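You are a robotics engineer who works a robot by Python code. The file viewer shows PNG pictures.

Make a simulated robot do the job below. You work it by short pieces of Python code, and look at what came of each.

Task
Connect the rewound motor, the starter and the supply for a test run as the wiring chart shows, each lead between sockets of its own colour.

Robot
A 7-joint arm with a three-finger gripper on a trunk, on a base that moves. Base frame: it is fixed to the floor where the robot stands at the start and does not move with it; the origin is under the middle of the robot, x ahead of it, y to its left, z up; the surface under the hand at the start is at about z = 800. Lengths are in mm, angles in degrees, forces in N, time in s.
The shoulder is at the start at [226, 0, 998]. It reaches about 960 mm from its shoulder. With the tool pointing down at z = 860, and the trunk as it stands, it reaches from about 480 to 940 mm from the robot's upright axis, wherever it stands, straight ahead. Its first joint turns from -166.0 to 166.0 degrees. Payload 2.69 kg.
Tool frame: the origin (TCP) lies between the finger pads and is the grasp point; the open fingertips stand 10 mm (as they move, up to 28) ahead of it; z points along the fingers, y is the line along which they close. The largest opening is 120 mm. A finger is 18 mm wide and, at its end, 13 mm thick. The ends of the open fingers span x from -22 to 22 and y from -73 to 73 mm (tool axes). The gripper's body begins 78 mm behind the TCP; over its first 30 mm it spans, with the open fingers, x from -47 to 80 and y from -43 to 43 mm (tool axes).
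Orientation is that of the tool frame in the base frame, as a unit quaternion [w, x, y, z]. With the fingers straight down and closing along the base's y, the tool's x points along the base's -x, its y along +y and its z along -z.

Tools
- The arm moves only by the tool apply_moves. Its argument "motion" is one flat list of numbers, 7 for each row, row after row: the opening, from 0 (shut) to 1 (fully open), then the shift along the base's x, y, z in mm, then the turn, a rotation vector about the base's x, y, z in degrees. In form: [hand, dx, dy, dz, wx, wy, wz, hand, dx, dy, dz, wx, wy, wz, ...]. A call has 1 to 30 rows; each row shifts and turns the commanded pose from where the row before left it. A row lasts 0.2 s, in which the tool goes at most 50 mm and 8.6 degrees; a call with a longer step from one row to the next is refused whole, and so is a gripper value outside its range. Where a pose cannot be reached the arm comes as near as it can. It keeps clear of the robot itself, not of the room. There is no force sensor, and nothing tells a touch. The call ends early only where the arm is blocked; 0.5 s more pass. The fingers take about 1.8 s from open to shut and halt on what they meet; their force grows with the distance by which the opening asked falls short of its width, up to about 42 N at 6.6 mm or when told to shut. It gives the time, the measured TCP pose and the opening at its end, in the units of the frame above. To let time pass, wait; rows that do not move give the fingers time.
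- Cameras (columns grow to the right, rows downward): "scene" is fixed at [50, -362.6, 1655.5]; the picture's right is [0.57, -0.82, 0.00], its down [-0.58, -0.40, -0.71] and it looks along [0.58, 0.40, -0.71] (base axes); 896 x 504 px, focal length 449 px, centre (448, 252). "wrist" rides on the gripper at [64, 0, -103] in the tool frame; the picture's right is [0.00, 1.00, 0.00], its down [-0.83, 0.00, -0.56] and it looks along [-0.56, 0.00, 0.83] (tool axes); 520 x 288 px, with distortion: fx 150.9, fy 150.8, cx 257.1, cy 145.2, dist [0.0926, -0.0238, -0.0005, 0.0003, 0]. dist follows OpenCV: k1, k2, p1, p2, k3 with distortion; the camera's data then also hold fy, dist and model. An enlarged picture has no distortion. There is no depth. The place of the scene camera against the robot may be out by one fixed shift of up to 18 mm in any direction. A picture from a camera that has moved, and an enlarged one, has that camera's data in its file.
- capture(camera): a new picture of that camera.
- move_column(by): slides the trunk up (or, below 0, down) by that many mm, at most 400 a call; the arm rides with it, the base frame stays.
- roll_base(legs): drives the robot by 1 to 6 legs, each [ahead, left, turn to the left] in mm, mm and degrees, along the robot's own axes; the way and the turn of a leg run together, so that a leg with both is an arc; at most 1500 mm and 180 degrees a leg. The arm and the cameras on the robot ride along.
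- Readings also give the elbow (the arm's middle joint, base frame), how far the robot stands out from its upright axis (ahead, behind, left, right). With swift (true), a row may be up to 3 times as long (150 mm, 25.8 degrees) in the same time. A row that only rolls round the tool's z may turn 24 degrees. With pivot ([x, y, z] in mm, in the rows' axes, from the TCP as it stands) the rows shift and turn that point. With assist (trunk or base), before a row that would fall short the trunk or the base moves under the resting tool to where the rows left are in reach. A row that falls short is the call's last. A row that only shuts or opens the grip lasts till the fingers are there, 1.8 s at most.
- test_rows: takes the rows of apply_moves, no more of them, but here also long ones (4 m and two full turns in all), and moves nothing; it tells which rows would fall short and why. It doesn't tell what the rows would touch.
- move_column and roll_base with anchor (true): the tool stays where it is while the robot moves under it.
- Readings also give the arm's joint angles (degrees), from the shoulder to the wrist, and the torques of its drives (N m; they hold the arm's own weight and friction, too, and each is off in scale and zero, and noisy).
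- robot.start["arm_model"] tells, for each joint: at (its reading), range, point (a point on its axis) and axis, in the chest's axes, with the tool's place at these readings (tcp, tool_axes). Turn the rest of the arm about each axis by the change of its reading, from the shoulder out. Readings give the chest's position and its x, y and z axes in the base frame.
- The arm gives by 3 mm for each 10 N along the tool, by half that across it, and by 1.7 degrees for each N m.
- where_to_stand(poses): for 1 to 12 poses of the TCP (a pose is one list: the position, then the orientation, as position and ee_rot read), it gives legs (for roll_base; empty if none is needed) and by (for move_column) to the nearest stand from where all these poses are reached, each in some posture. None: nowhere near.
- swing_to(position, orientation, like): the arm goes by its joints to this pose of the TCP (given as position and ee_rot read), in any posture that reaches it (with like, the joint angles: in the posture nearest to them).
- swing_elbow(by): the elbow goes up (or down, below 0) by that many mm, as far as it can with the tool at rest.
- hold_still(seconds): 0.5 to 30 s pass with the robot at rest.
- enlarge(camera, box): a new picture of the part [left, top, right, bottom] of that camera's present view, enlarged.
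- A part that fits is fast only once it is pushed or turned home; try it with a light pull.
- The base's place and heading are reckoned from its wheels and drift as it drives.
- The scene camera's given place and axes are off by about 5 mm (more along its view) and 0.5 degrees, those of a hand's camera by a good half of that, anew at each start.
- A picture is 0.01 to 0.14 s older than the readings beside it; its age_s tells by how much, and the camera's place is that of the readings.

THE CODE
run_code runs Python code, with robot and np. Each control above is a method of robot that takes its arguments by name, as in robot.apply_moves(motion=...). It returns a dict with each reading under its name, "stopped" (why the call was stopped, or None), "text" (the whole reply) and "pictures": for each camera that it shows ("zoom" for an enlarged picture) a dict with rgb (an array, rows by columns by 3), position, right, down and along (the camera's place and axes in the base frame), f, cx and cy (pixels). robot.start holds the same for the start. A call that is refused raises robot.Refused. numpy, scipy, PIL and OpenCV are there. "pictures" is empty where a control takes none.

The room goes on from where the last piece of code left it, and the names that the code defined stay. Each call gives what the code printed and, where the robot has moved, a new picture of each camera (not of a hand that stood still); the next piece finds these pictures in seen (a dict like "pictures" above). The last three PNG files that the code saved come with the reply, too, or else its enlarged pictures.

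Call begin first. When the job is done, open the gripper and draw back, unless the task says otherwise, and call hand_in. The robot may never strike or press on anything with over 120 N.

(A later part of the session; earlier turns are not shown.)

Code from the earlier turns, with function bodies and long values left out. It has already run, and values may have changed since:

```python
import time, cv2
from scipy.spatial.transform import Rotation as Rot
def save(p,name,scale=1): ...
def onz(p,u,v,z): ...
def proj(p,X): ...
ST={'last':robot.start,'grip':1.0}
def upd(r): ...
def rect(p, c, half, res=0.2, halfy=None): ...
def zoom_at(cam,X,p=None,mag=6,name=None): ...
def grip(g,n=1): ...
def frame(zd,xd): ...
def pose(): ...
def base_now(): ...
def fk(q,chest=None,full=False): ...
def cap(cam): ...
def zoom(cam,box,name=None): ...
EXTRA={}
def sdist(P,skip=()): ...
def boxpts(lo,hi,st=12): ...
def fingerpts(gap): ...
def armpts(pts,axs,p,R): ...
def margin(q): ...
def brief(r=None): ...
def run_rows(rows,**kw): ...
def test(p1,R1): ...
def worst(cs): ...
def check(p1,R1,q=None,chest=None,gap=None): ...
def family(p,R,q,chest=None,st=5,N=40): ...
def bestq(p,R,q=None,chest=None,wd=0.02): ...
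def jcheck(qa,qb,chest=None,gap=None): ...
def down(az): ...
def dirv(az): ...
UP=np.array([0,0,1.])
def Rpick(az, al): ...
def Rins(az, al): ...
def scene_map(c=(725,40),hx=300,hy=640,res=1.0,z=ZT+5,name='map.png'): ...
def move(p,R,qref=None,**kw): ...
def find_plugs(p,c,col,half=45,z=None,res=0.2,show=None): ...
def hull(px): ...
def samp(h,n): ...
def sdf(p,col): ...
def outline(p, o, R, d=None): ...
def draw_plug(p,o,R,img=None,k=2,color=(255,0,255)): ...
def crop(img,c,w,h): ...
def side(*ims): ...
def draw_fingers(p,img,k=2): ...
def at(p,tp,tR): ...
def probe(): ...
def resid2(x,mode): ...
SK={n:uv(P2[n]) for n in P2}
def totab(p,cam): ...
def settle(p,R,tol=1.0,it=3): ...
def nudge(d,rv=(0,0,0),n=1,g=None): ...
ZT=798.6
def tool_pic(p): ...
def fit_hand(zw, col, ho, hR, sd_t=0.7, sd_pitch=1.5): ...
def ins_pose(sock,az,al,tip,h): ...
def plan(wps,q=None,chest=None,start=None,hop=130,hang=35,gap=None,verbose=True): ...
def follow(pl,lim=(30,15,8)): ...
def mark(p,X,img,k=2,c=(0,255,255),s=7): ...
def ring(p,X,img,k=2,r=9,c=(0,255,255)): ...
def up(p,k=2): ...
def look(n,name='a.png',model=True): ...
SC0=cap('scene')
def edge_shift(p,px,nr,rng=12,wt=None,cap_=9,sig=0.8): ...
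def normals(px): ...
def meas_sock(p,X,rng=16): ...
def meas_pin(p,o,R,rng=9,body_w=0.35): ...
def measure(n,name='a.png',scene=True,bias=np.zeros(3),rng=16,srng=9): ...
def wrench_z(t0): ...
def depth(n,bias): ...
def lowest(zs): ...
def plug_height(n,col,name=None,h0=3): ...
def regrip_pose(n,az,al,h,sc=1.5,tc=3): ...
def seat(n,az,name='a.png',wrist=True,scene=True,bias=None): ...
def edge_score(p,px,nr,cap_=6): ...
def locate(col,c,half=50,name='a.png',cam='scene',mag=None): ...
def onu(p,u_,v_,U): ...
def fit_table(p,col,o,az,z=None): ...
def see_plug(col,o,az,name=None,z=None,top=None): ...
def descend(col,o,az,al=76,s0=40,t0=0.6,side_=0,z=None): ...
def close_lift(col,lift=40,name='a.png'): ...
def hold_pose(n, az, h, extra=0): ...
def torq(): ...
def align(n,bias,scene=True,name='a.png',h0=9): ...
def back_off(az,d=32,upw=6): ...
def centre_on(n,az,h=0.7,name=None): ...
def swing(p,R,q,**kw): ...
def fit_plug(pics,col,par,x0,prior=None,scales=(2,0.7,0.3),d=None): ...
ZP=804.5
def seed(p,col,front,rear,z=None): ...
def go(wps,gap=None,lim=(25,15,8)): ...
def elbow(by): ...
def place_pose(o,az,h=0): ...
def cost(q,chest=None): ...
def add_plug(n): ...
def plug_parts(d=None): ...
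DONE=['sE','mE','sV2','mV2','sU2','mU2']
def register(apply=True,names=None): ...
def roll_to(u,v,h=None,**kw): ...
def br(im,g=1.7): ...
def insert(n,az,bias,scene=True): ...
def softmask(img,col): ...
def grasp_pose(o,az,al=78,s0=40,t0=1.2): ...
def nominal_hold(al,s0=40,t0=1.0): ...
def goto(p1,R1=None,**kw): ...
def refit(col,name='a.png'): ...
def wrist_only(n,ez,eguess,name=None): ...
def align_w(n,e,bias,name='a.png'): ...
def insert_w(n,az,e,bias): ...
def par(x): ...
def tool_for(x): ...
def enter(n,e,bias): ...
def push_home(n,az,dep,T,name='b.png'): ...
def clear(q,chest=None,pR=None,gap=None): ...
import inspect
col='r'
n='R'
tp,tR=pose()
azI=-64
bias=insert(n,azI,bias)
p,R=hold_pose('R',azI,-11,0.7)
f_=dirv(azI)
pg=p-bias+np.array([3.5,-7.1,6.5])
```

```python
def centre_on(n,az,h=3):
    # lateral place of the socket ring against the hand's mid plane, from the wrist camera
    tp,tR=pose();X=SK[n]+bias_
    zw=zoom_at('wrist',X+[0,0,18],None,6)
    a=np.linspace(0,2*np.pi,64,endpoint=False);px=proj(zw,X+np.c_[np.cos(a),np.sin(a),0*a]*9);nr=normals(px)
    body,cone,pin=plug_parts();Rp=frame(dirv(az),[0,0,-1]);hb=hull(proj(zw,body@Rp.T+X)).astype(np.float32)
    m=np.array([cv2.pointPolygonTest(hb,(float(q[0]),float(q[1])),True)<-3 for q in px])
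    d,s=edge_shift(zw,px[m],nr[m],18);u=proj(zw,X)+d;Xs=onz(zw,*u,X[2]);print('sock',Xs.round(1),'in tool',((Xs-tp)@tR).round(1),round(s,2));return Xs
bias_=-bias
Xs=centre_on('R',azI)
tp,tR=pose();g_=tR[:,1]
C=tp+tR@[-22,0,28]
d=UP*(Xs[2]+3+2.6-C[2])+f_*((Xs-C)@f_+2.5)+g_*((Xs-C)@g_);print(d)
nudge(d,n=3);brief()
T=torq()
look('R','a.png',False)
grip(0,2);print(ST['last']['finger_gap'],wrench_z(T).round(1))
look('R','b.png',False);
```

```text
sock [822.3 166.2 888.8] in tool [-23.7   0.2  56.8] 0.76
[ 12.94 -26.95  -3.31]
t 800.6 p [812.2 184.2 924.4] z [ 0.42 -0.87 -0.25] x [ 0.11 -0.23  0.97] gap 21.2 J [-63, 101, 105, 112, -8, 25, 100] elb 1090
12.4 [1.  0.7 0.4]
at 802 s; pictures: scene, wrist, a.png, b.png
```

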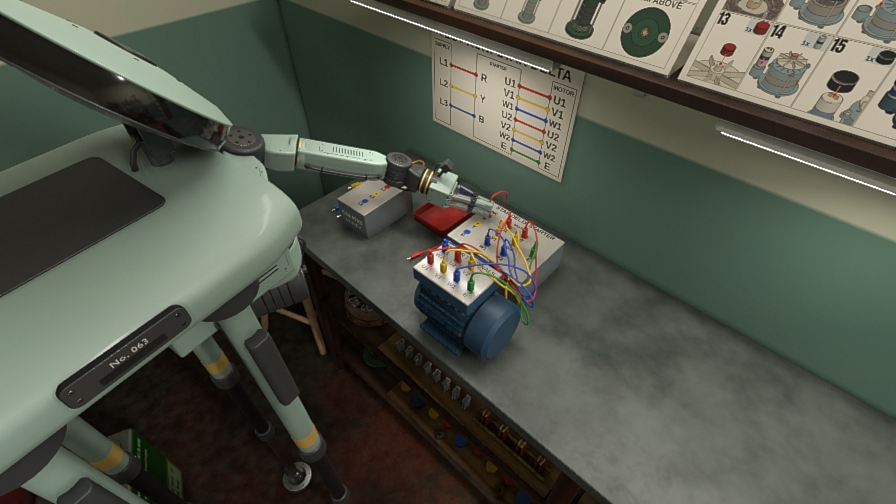

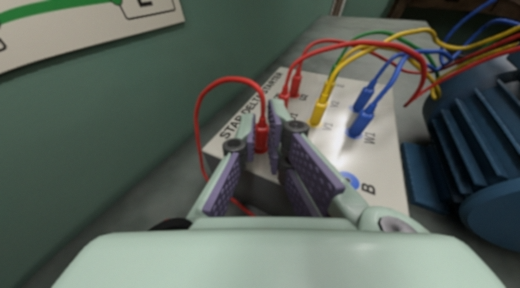

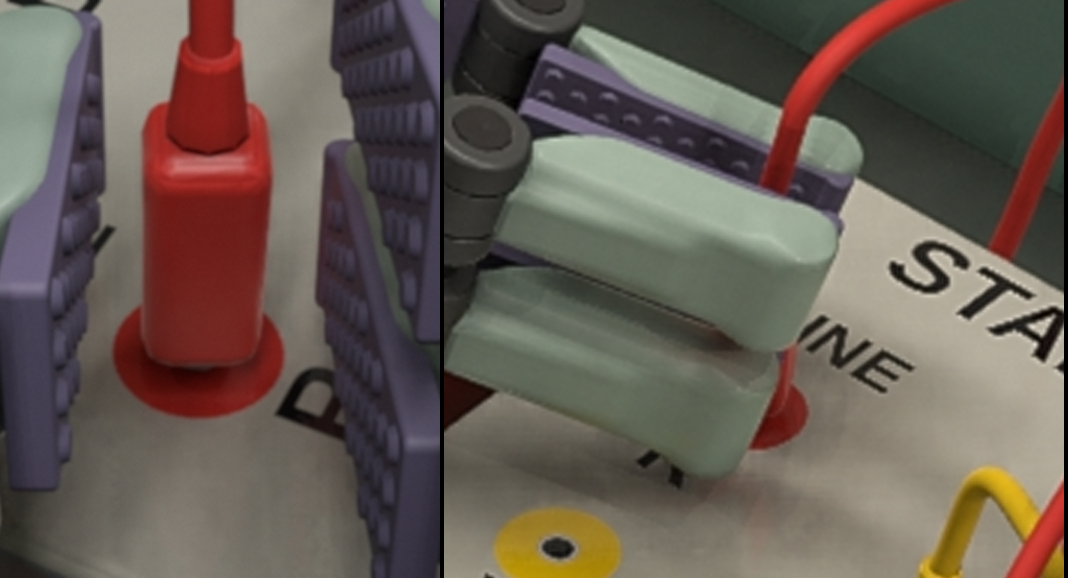

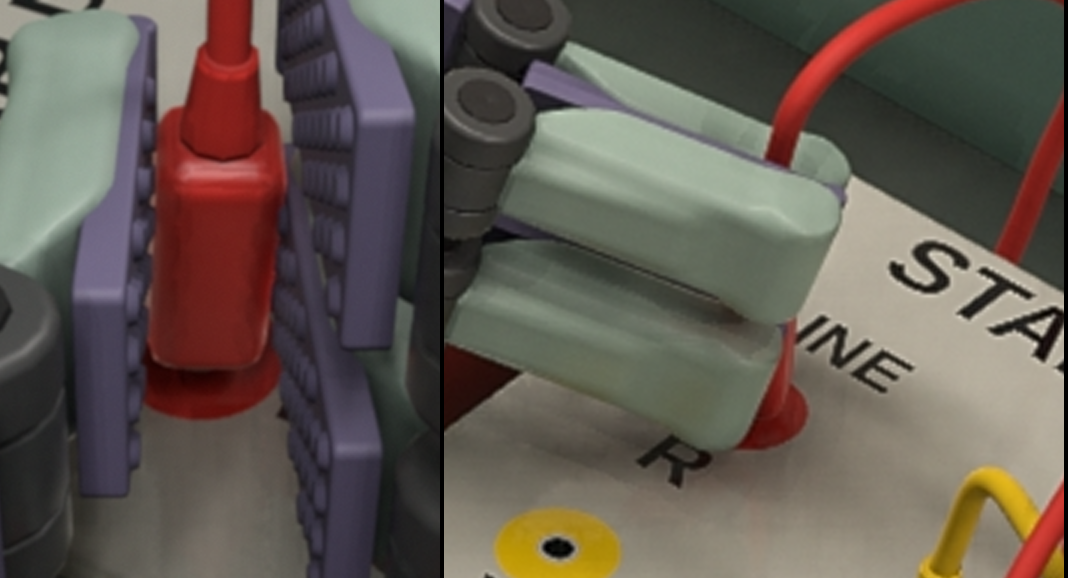

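```python
def push2(T,Fmax=32,comp=0.0,steps=12):
    p0,R0=pose();X0=p0+R0@np.array([-24,0,26]);cmd=0
    for i in range(steps):
        nudge([0,0,-2.5]);cmd+=2.5;F=wrench_z(T);p1,R1=pose();X=p1+R1@np.array([-24,0,26])
        rv=R0.T@np.degrees(Rot.from_matrix(R1@R0.T).as_rotvec())
        print(cmd,'moved',(X-X0).round(1),'rot(tool)',rv.round(2),'F',F.round(1),'gap',ST['last']['finger_gap'])
        if F[2]>Fmax: break
    return cmd,p0[2]-p1[2]
cmd,mv=push2(T,30)
look('R','a.png',False);
```

```text
2.5 moved [ 0.  0. -0.] rot(tool) [0.19 0.22 0.23] F [2.5 0.9 6.3] gap 12.4
5.0 moved [ 0.7 -0.7 -0.9] rot(tool) [0.2  0.58 0.3 ] F [2.8 1.6 8.8] gap 12.4
7.5 moved [ 1.8 -0.5 -2.9] rot(tool) [0.27 0.75 0.32] F [ 4.8 -0.1 11. ] gap 12.4
10.0 moved [ 1.7 -0.4 -3.1] rot(tool) [0.18 0.67 0.17] F [ 2.1  1.  15.8] gap 12.4
12.5 moved [ 1.8 -0.4 -3.1] rot(tool) [0.08 0.91 0.26] F [ 1.8  1.2 19.8] gap 12.4
15.0 moved [ 1.7 -0.5 -3.1] rot(tool) [0.26 1.23 0.36] F [ 4.   1.3 26.3] gap 12.4
17.5 moved [ 1.8 -0.6 -3.2] rot(tool) [0.28 1.49 0.55] F [ 4.5  1.3 31.3] gap 12.4
at 805 s; pictures: scene, wrist, a.png
```

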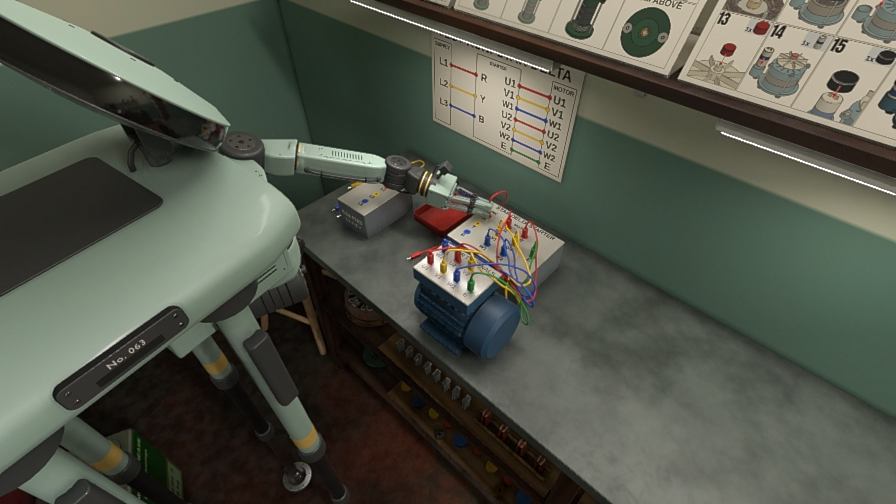

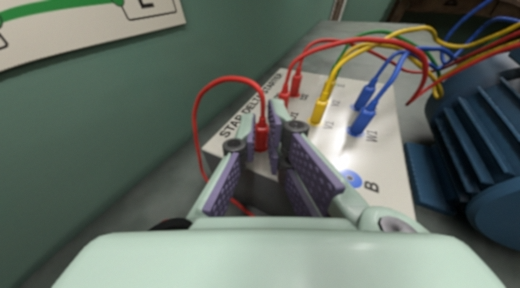

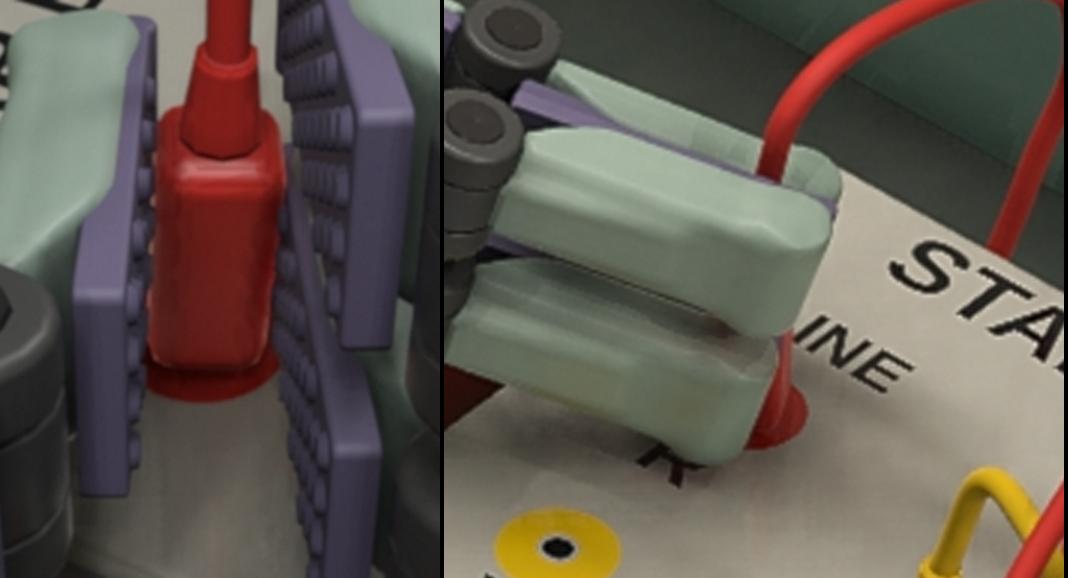

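```python
nudge([0,0,max(0,cmd-mv-0.5)],n=2);grip(21/120)
back_off(azI);seat('R',azI,'b.png');add_plug('R');DONE.append('R')
nudge([-20,30,80],n=3)
c=locate('r',[635,268],30,'c.png')
```

```text
R scene h -0.5 0.64 ring [-0.2  0.2] 0.82
R wrist h 1.25 0.35 ring [ 14.2 -15.1] 0.77
[634.5 270.3 804.5] 165.7 0.92
at 809 s; pictures: scene, wrist, b.png, c.png
```

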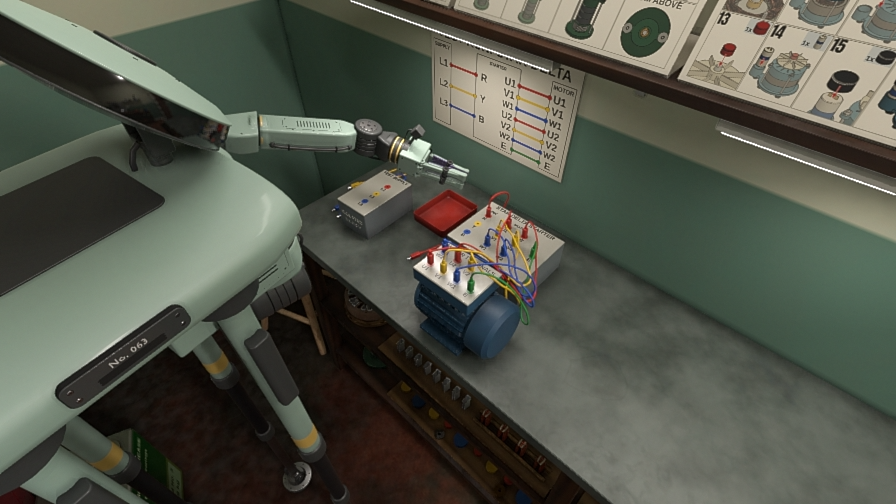

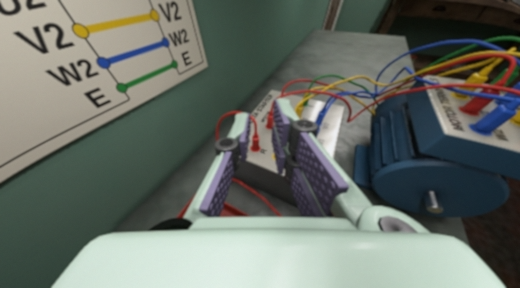

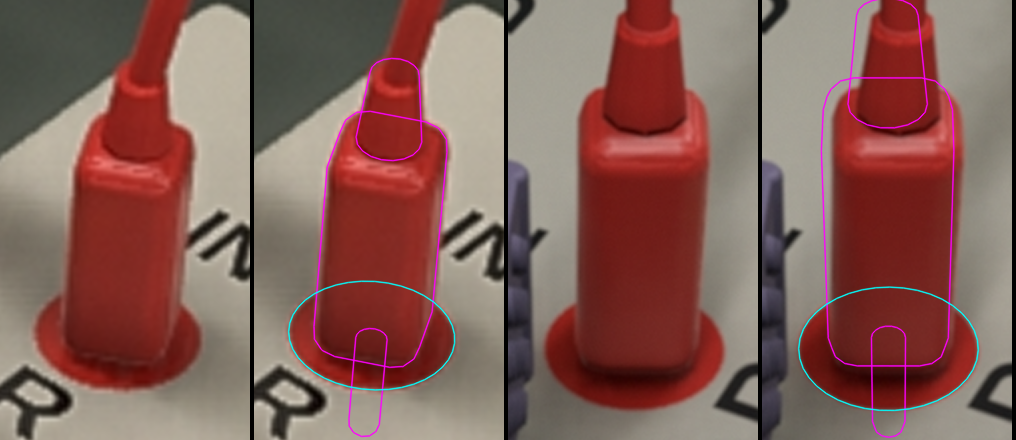

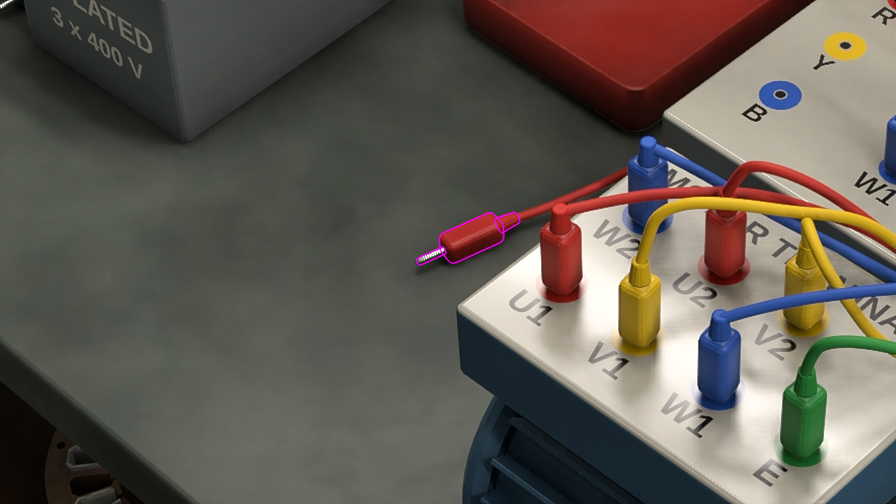

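```python
o,az,_=c[0];ST['lean']=0
gp,gR=grasp_pose(o,az,76);grip(24/120)
go([(np.array([730,270,1010.]),pose()[1]),(np.array([680,265,990.]),gR),(gp-gR[:,2]*45,gR)],lim=(25,15,8))
o,az,ql=see_plug(col,o,az,'a.png')
```

```text
clear [(49.1, 'shelf'), (57.1, 'starter'), (24.4, 'starter')] hops 5
t 815.9 p [670.4 261.3 875.6] z [-0.24  0.06 -0.97] x [ 0.94 -0.24 -0.24] gap 23.2 J [-49, 105, 88, 113, 67, 96, -42] elb 1125
plug [633.1 268.4 804.5] 165.4 roll -1 q 0.96
at 816 s; pictures: scene, wrist, a.png
```

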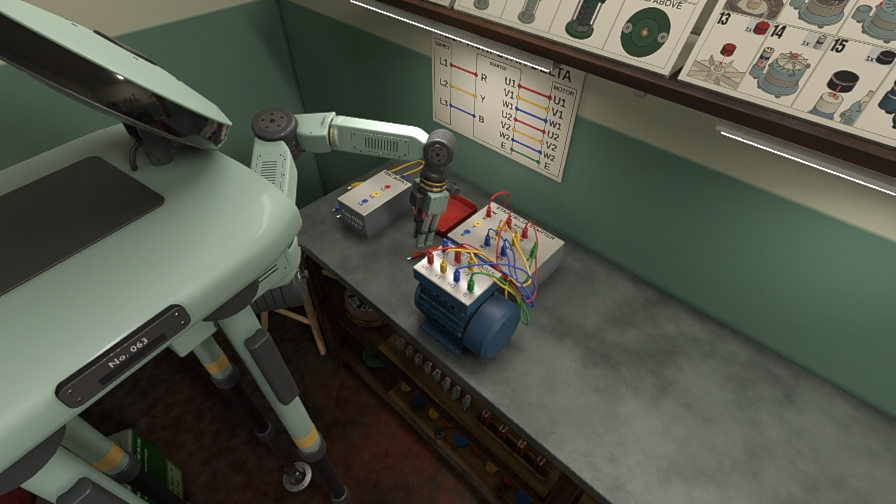

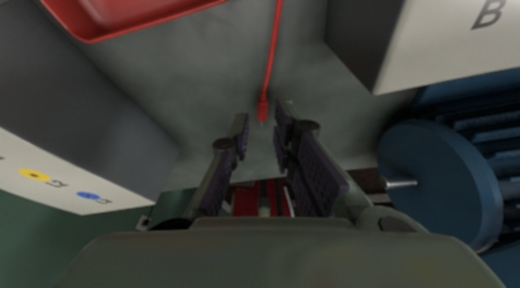

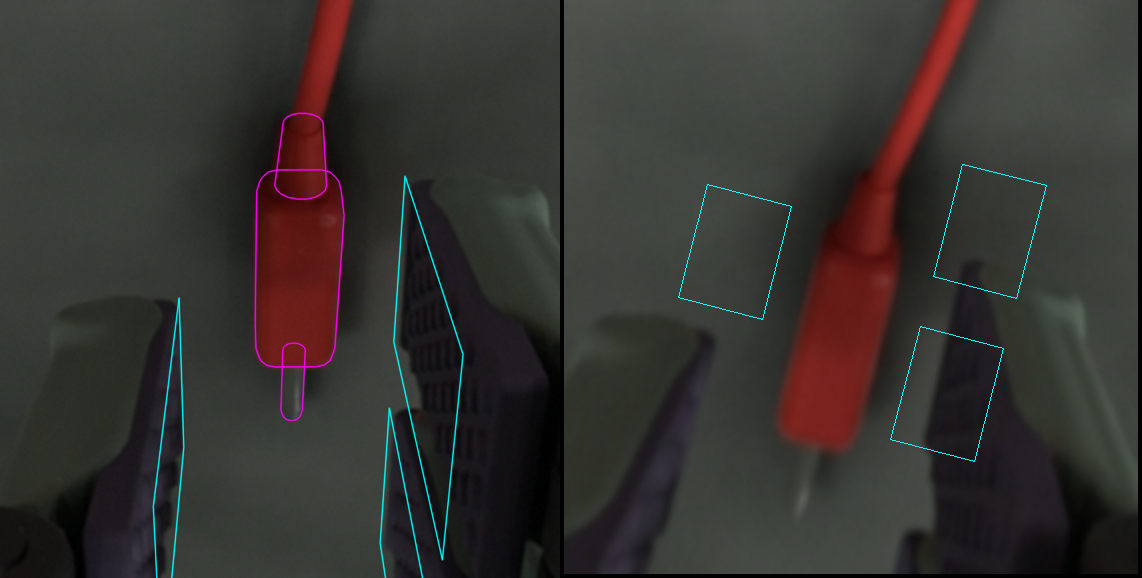

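```python
o,az=descend(col,o,az,s0=39.5);close_lift(col,name='a.png')
n='L1';azI=-55;tp,tR=pose()
p,R=hold_pose(n,azI,22,0.7)
wps=[(np.array([660,280,1000.]),tR),(np.array([670,340,1110.]),R),(p+[0,0,130],R),(p+[0,0,30],R),(p,R)]
pl=plan(wps)
```

```text
plug [632.7 267.9 804.5] 165.5 roll -1 q 0.97
plug [632.4 267.1 804.5] 165.7 roll -2 q 0.97
left [-0.1  0.1 -0.7]
hold [-17.8  -0.3  32.4] q 0.85 pin [-0.52 -0.14] 0.22 alpha 76.1 yaw -0.1
gap 12.3 12.3
[ 660.  280. 1000.] [-52, 109, 74, 108, 57, 110, -40] [(43.2, 'shelf'), (81.3, 'pR'), (50.0, 'starter')] elb [ 474.  526. 1158.]
[ 663.  300. 1037.] [-70, 103, 59, 119, 62, 92, -23] [(40.7, 'shelf'), (130.3, 'shelf'), (108.1, 'starter')] elb [ 376.  584. 1127.]
[ 667.  320. 1073.] [-87, 94, 57, 124, 56, 69, 3] [(83.3, 'shelf'), (118.3, 'shelf'), (152.1, 'starter')] elb [ 274.  609. 1075.]
[ 670.  340. 1110.] [-99, 94, 69, 123, 23, 47, 52] [(150.7, 'shelf'), (121.3, 'shelf'), (179.0, 'supply')] elb [ 201.  602. 1066.]
[ 691.  408. 1095.] [-98, 94, 74, 112, 19, 55, 62] [(182.8, 'shelf'), (136.5, 'shelf'), (179.5, 'supply')] elb [ 210.  604. 1066.]
[ 713.  476. 1080.] [-95, 95, 79, 98, 15, 63, 70] [(182.9, 'shelf'), (137.0, 'shelf'), (163.7, 'supply')] elb [ 231.  607. 1072.]
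[713. 476. 980.] [-95, 98, 95, 101, 7, 58, 88] [(106.1, 'supply'), (72.1, 'supply'), (63.7, 'supply')] elb [ 226.  606. 1076.]
[713. 476. 950.] [-95, 98, 100, 101, 4, 57, 94] [(80.9, 'supply'), (44.9, 'supply'), (33.7, 'supply')] elb [ 231.  606. 1078.]
at 820 s; pictures: scene, wrist, a.png
```

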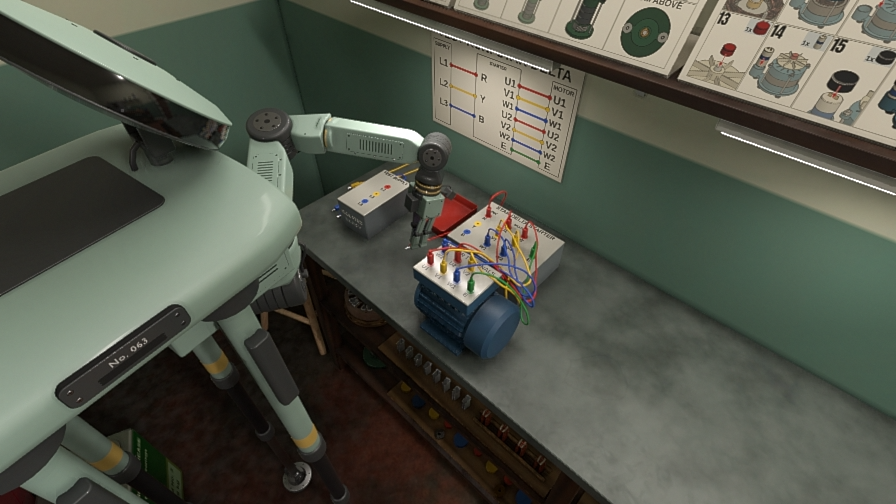

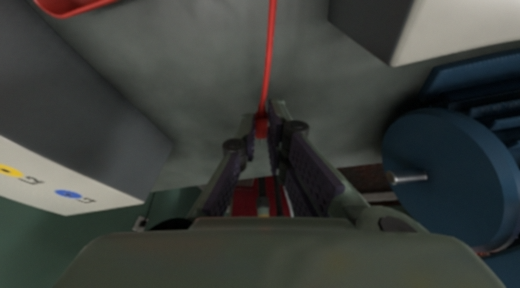

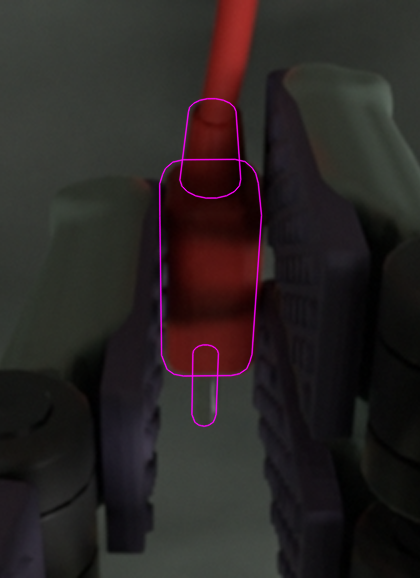

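```python
go(wps[:2],lim=(25,15,8))
save(up(zoom_at('scene',np.array([780,280,930.]),SC0,3),1),'a.png')
```

```text
clear [(40.7, 'shelf'), (81.3, 'pR'), (50.0, 'starter')] hops 4
posture differs [-104.  109.   77.  123.   -1.   44.   74.] [-99.  94.  69. 123.  23.  47.  52.]
t 826.4 p [ 669.8  339.3 1110.7] z [ 0.56 -0.79 -0.25] x [ 0.14 -0.21  0.97] gap 12.3 J [-104, 109, 77, 123, -1, 44, 74] elb 1153
at 826 s; pictures: scene, wrist, a.png
```

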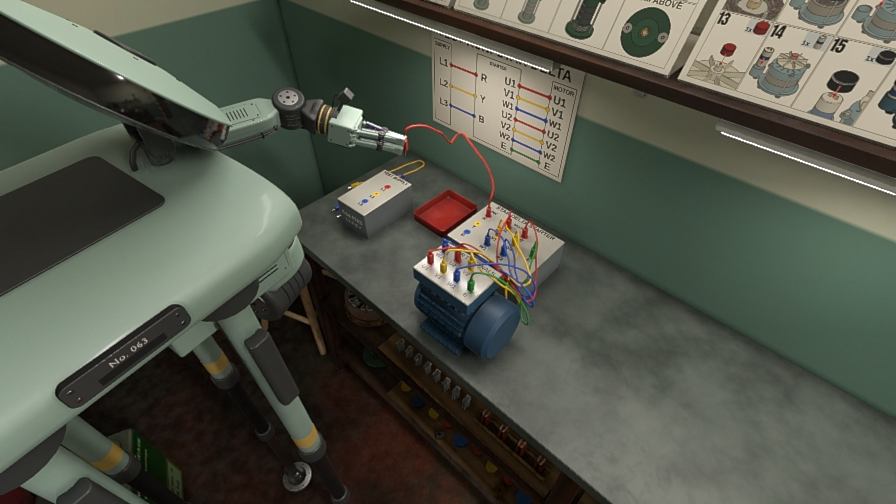

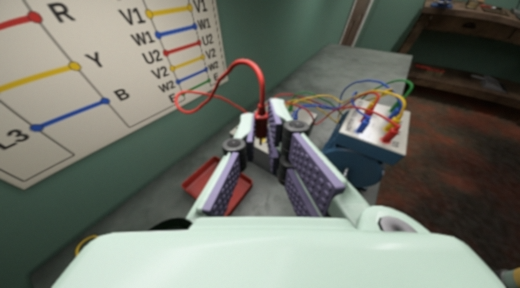

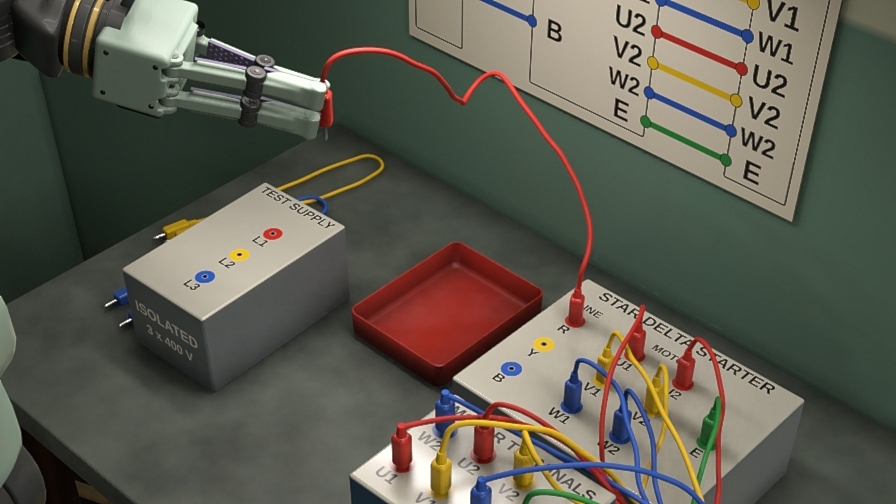

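```python
upd(robot.hold_still(seconds=1.5))
save(up(zoom_at('scene',np.array([780,280,930.]),SC0,3),1),'a.png')
```

```text
at 828 s; pictures: scene, wrist, a.png
```

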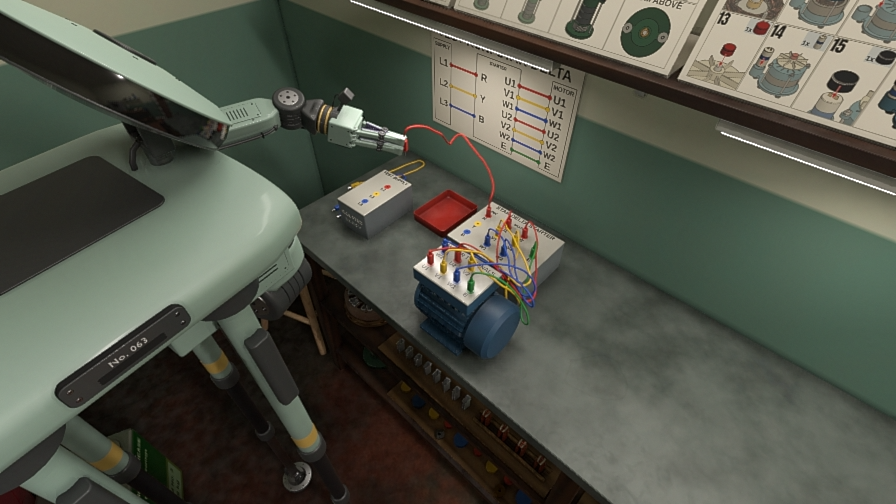

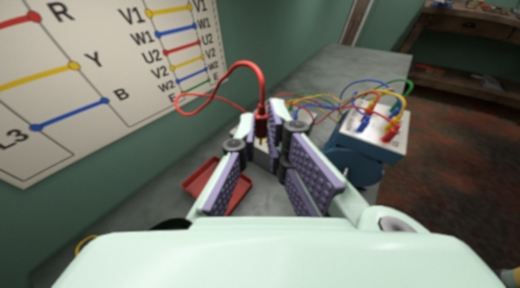

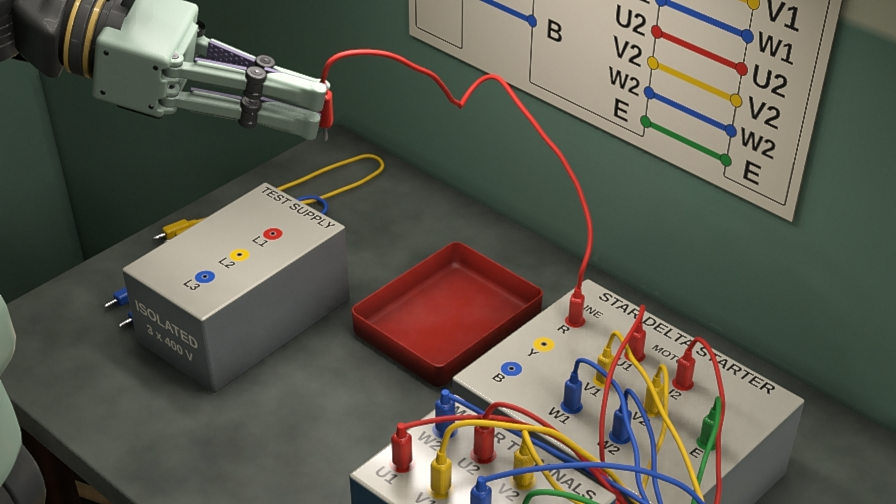

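```python
go([(p+[0,0,80],R),(p+[0,0,30],R),(p,R)],lim=(18,15,5));refit(col,'a.png')
e,bias=measure(n,'b.png',bias=np.array([0.5,3,-0.5]),rng=24,srng=12)
```

```text
clear [(80.9, 'supply'), (44.9, 'supply'), (33.7, 'supply')] hops 4
t 832.5 p [713.6 477.4 949.8] z [ 0.56 -0.79 -0.25] x [ 0.14 -0.21  0.97] gap 12.3 J [-95, 95, 97, 101, 8, 57, 90] elb 1059
hold [-17.8   0.1  32.5] q 0.7 pin [ 0.02 -0.18] 0.6 alpha 76.0 yaw -0.0
tip-sock [ 0.66  3.94 21.69] bias [-0.16  2.85  0.06] scores 0.7 0.6 res [ 0.07 -0.05]
at 833 s; pictures: scene, wrist, a.png, b.png
```

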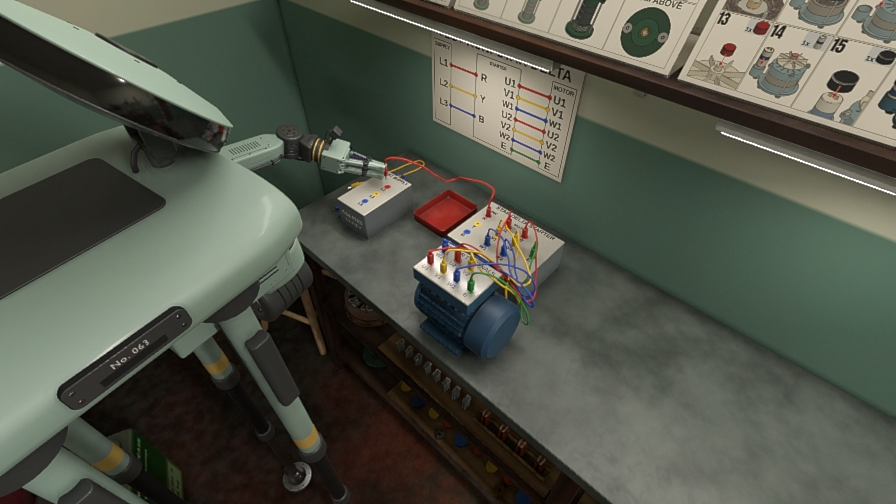

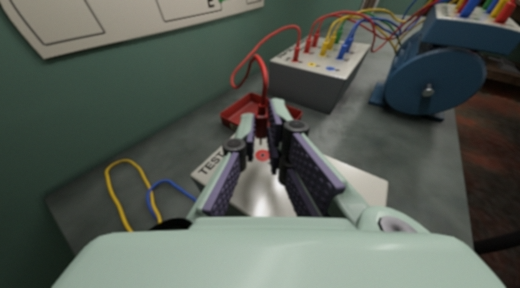

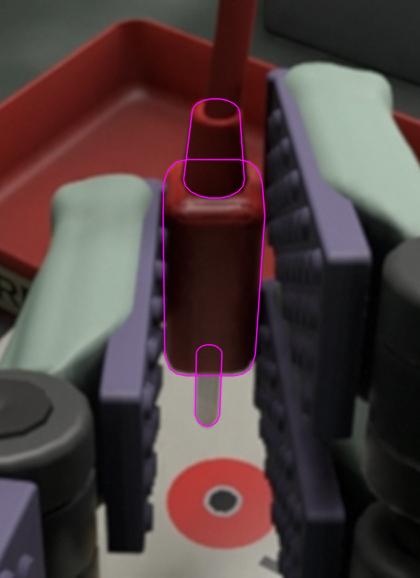

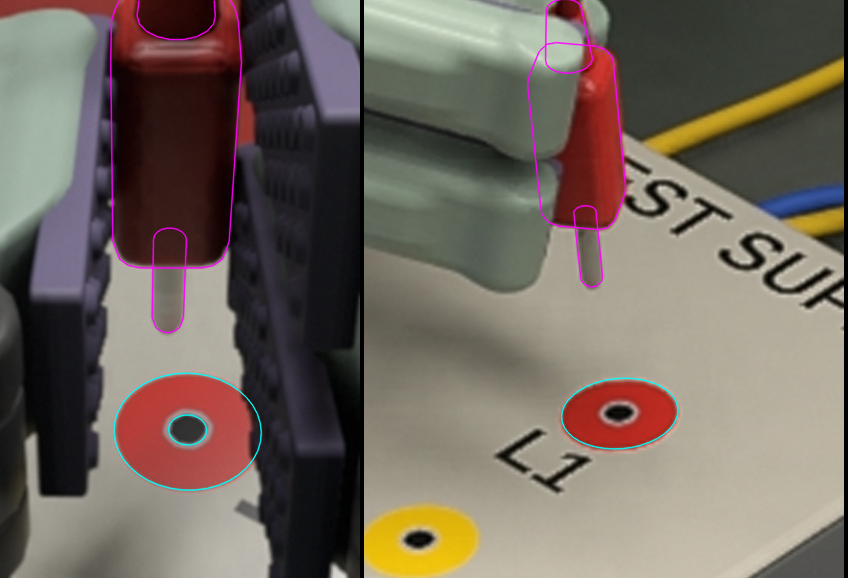

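```python
bias=insert(n,azI,bias)
look(n,'c.png',False);
```

```text
tip-sock [ 0.64  3.96 21.72] bias [-0.18  2.87  0.09] scores 0.7 0.6 res [ 0.03 -0.02]
tip-sock [-1.24 -0.19  8.49] bias [ 0.69  3.65 -0.84] scores 0.63 0.59 res [ 0.05 -0.07]
tip-sock [1.09 0.22 5.53] bias [ 0.69  3.   -1.27] scores 0.59 0.49 res [ 0.06 -0.08]
tip-sock [-0.46 -0.1   4.91] bias [ 1.36  4.5  -1.01] scores 0.62 0.47 res [-0.12  0.15]
enter (cmd,depth,N) [(3.5, 4.5, 2.4), (6.0, 7.0, 3.4), (8.5, 7.5, 2.8), (11.0, 8.7, 6.4), (13.5, 10.2, 8.6)] dmax 9.5
regrip [ 4.5 -6.4  5.5] gap 12.5 push (cmd,moved,N) [(2.5, 0.1, 6.7), (5.0, 0.6, 10.4), (7.5, 3.4, 8.9), (10.0, 5.1, 13.5), (12.5, 5.2, 19.7), (15.0, 5.3, 24.3), (17.5, 5.4, 30.3)]
L1 scene h -0.75 0.68 ring [-0.2  0.4] 0.84
L1 wrist h 1.0 0.38 ring [15.4 -9.5] 0.76
at 847 s; pictures: scene, wrist, a.png, b.png, c.png
```

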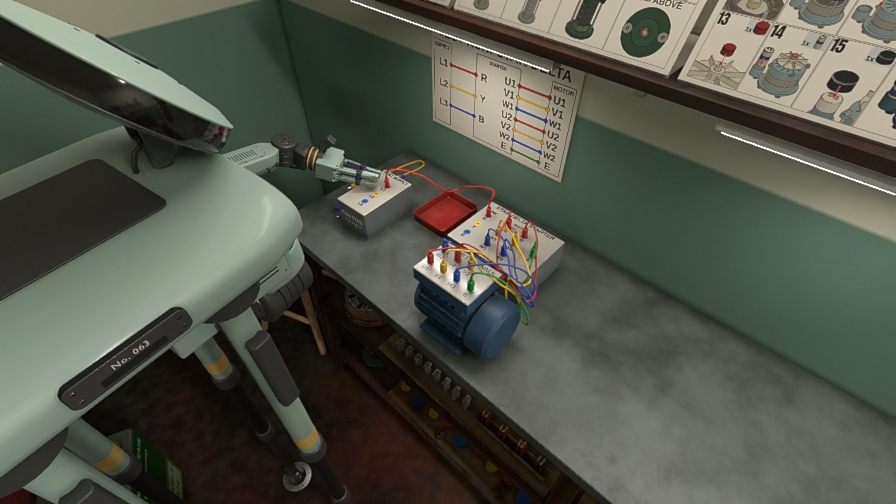

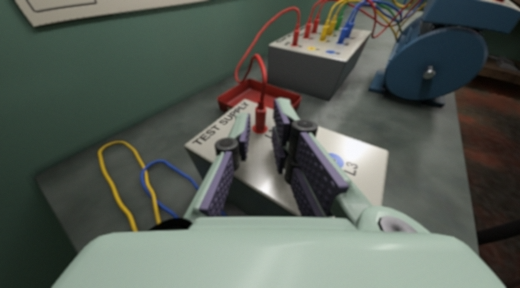

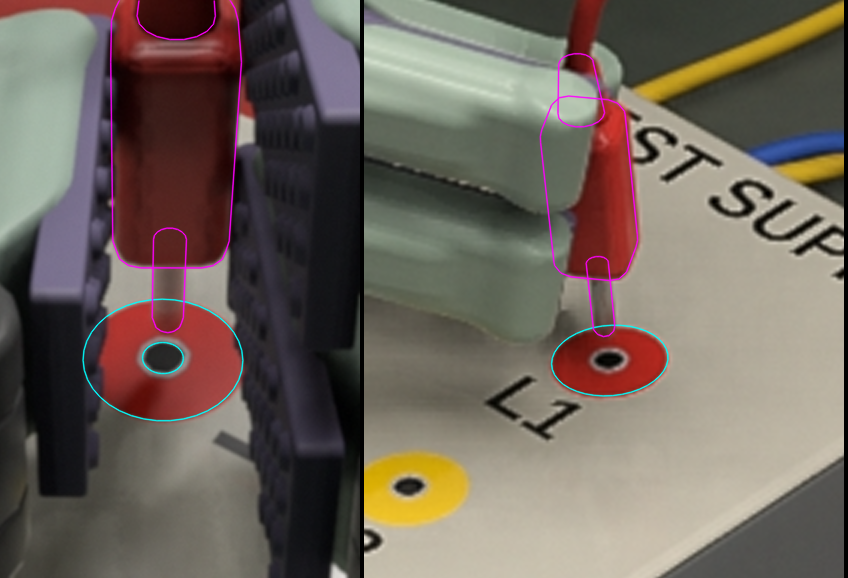

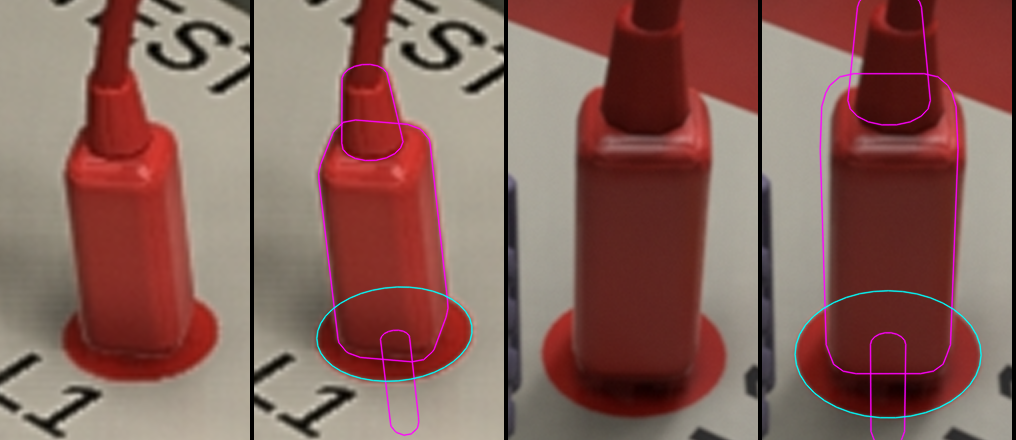

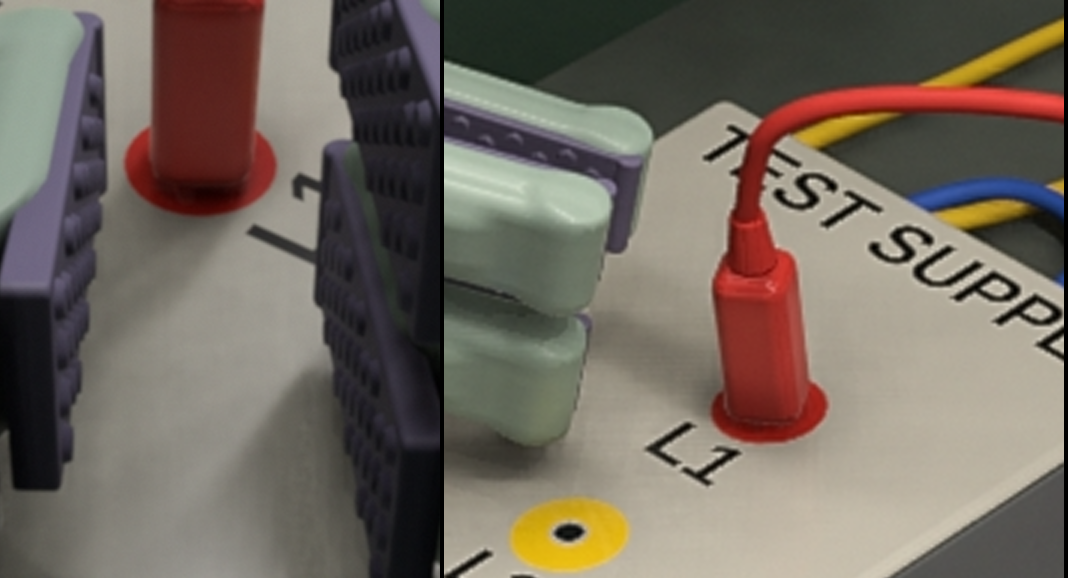

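```python
nudge([-15,25,70],n=3)
gR=Rpick(172,76)
go([(np.array([720,590,1000.]),gR),(np.array([750,595,940.]),gR)],lim=(25,15,8))
w=cap('wrist');save(up(w,2),'a.png')
z=zoom_at('wrist',np.array([840,570,ZP]),w,3.5);save(up(z,2),'b.png')
z=zoom_at('wrist',np.array([740,610,ZP]),w,4.5);save(up(z,2),'c.png')
```

```text
clear [(39.2, 'shelf'), (106.1, 'supply'), (50.5, 'pL1')] hops 4
t 853.3 p [750.  595.3 939.4] z [-0.24  0.03 -0.97] x [ 0.96 -0.14 -0.24] gap 20.9 J [-58, 108, 96, 65, 73, 107, 10] elb 1140
at 853 s; pictures: scene, wrist, a.png, b.png, c.png
```

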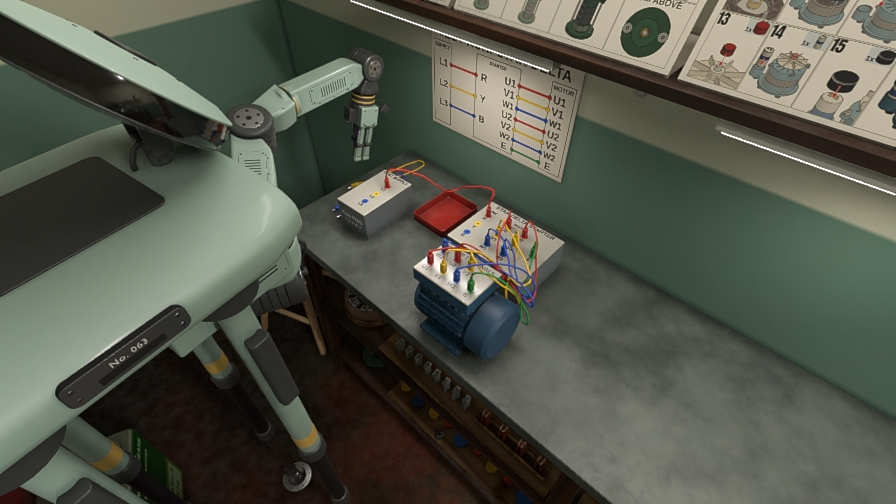

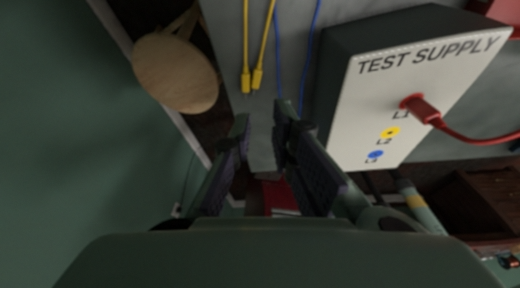

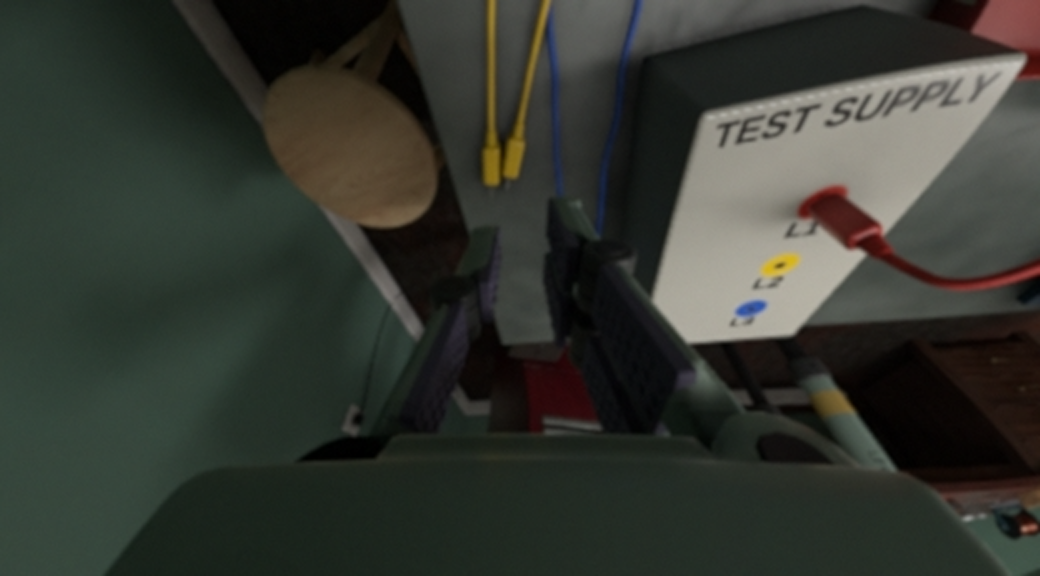

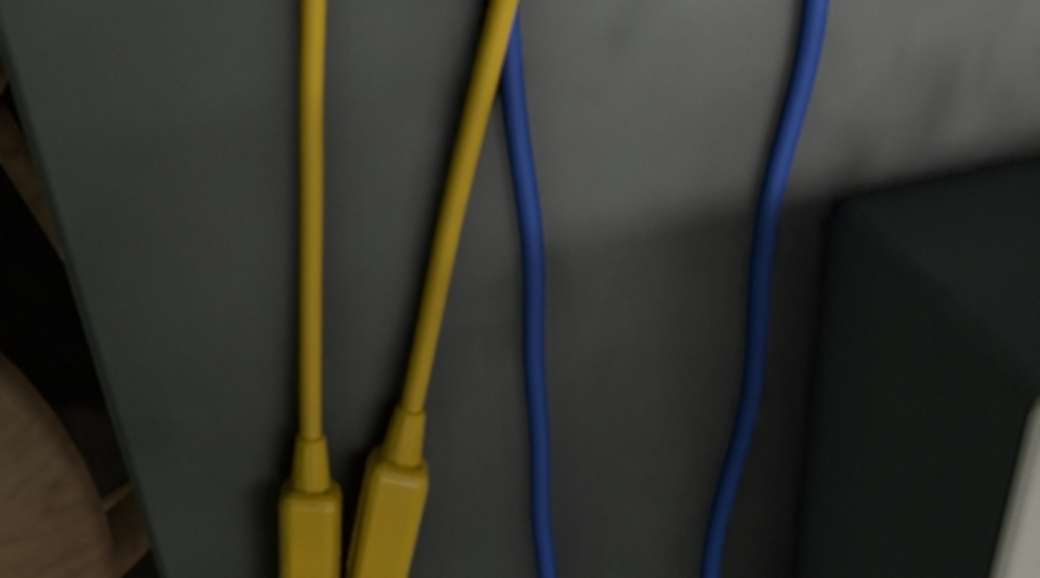

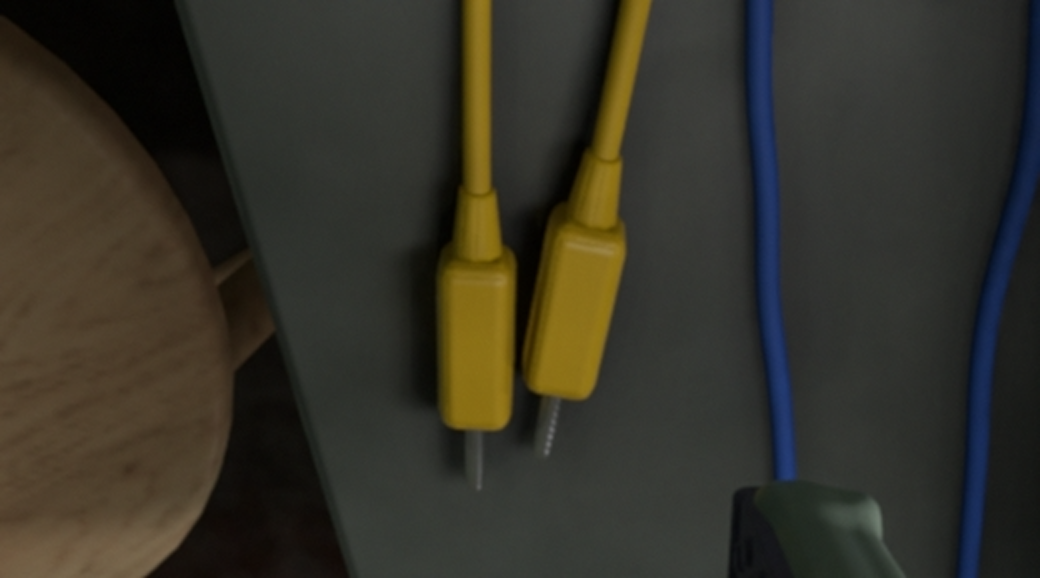

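```python
Rv=frame([0.42,0,-0.9075],[0.9075,0,0.42]) 
print(Rv)
go([(np.array([830,575,920.]),Rv)],lim=(25,15,8))
w=cap('wrist');save(up(w,2),'a.png')
z=zoom_at('wrist',np.array([845,565,ZP]),w,5);save(up(z,2),'b.png')
z=zoom_at('wrist',np.array([830,575,ZP]),w,1.8);im,P_=rect(z,[830,580,ZT+3],170,0.4,90);save(im,'c.png')
```

```text
[[ 0.91  0.    0.42]
 [ 0.   -1.    0.  ]
 [ 0.42  0.   -0.91]]
clear [(99.4, 'shelf'), (85.6, 'pL1'), (39.8, 'supply')] hops 2
t 855.3 p [831.1 573.4 919.9] z [ 0.42  0.   -0.91] x [ 0.91 -0.    0.42] gap 20.9 J [-72, 98, 83, 88, 86, 72, -9] elb 1083
at 855 s; pictures: scene, wrist, a.png, b.png, c.png
```

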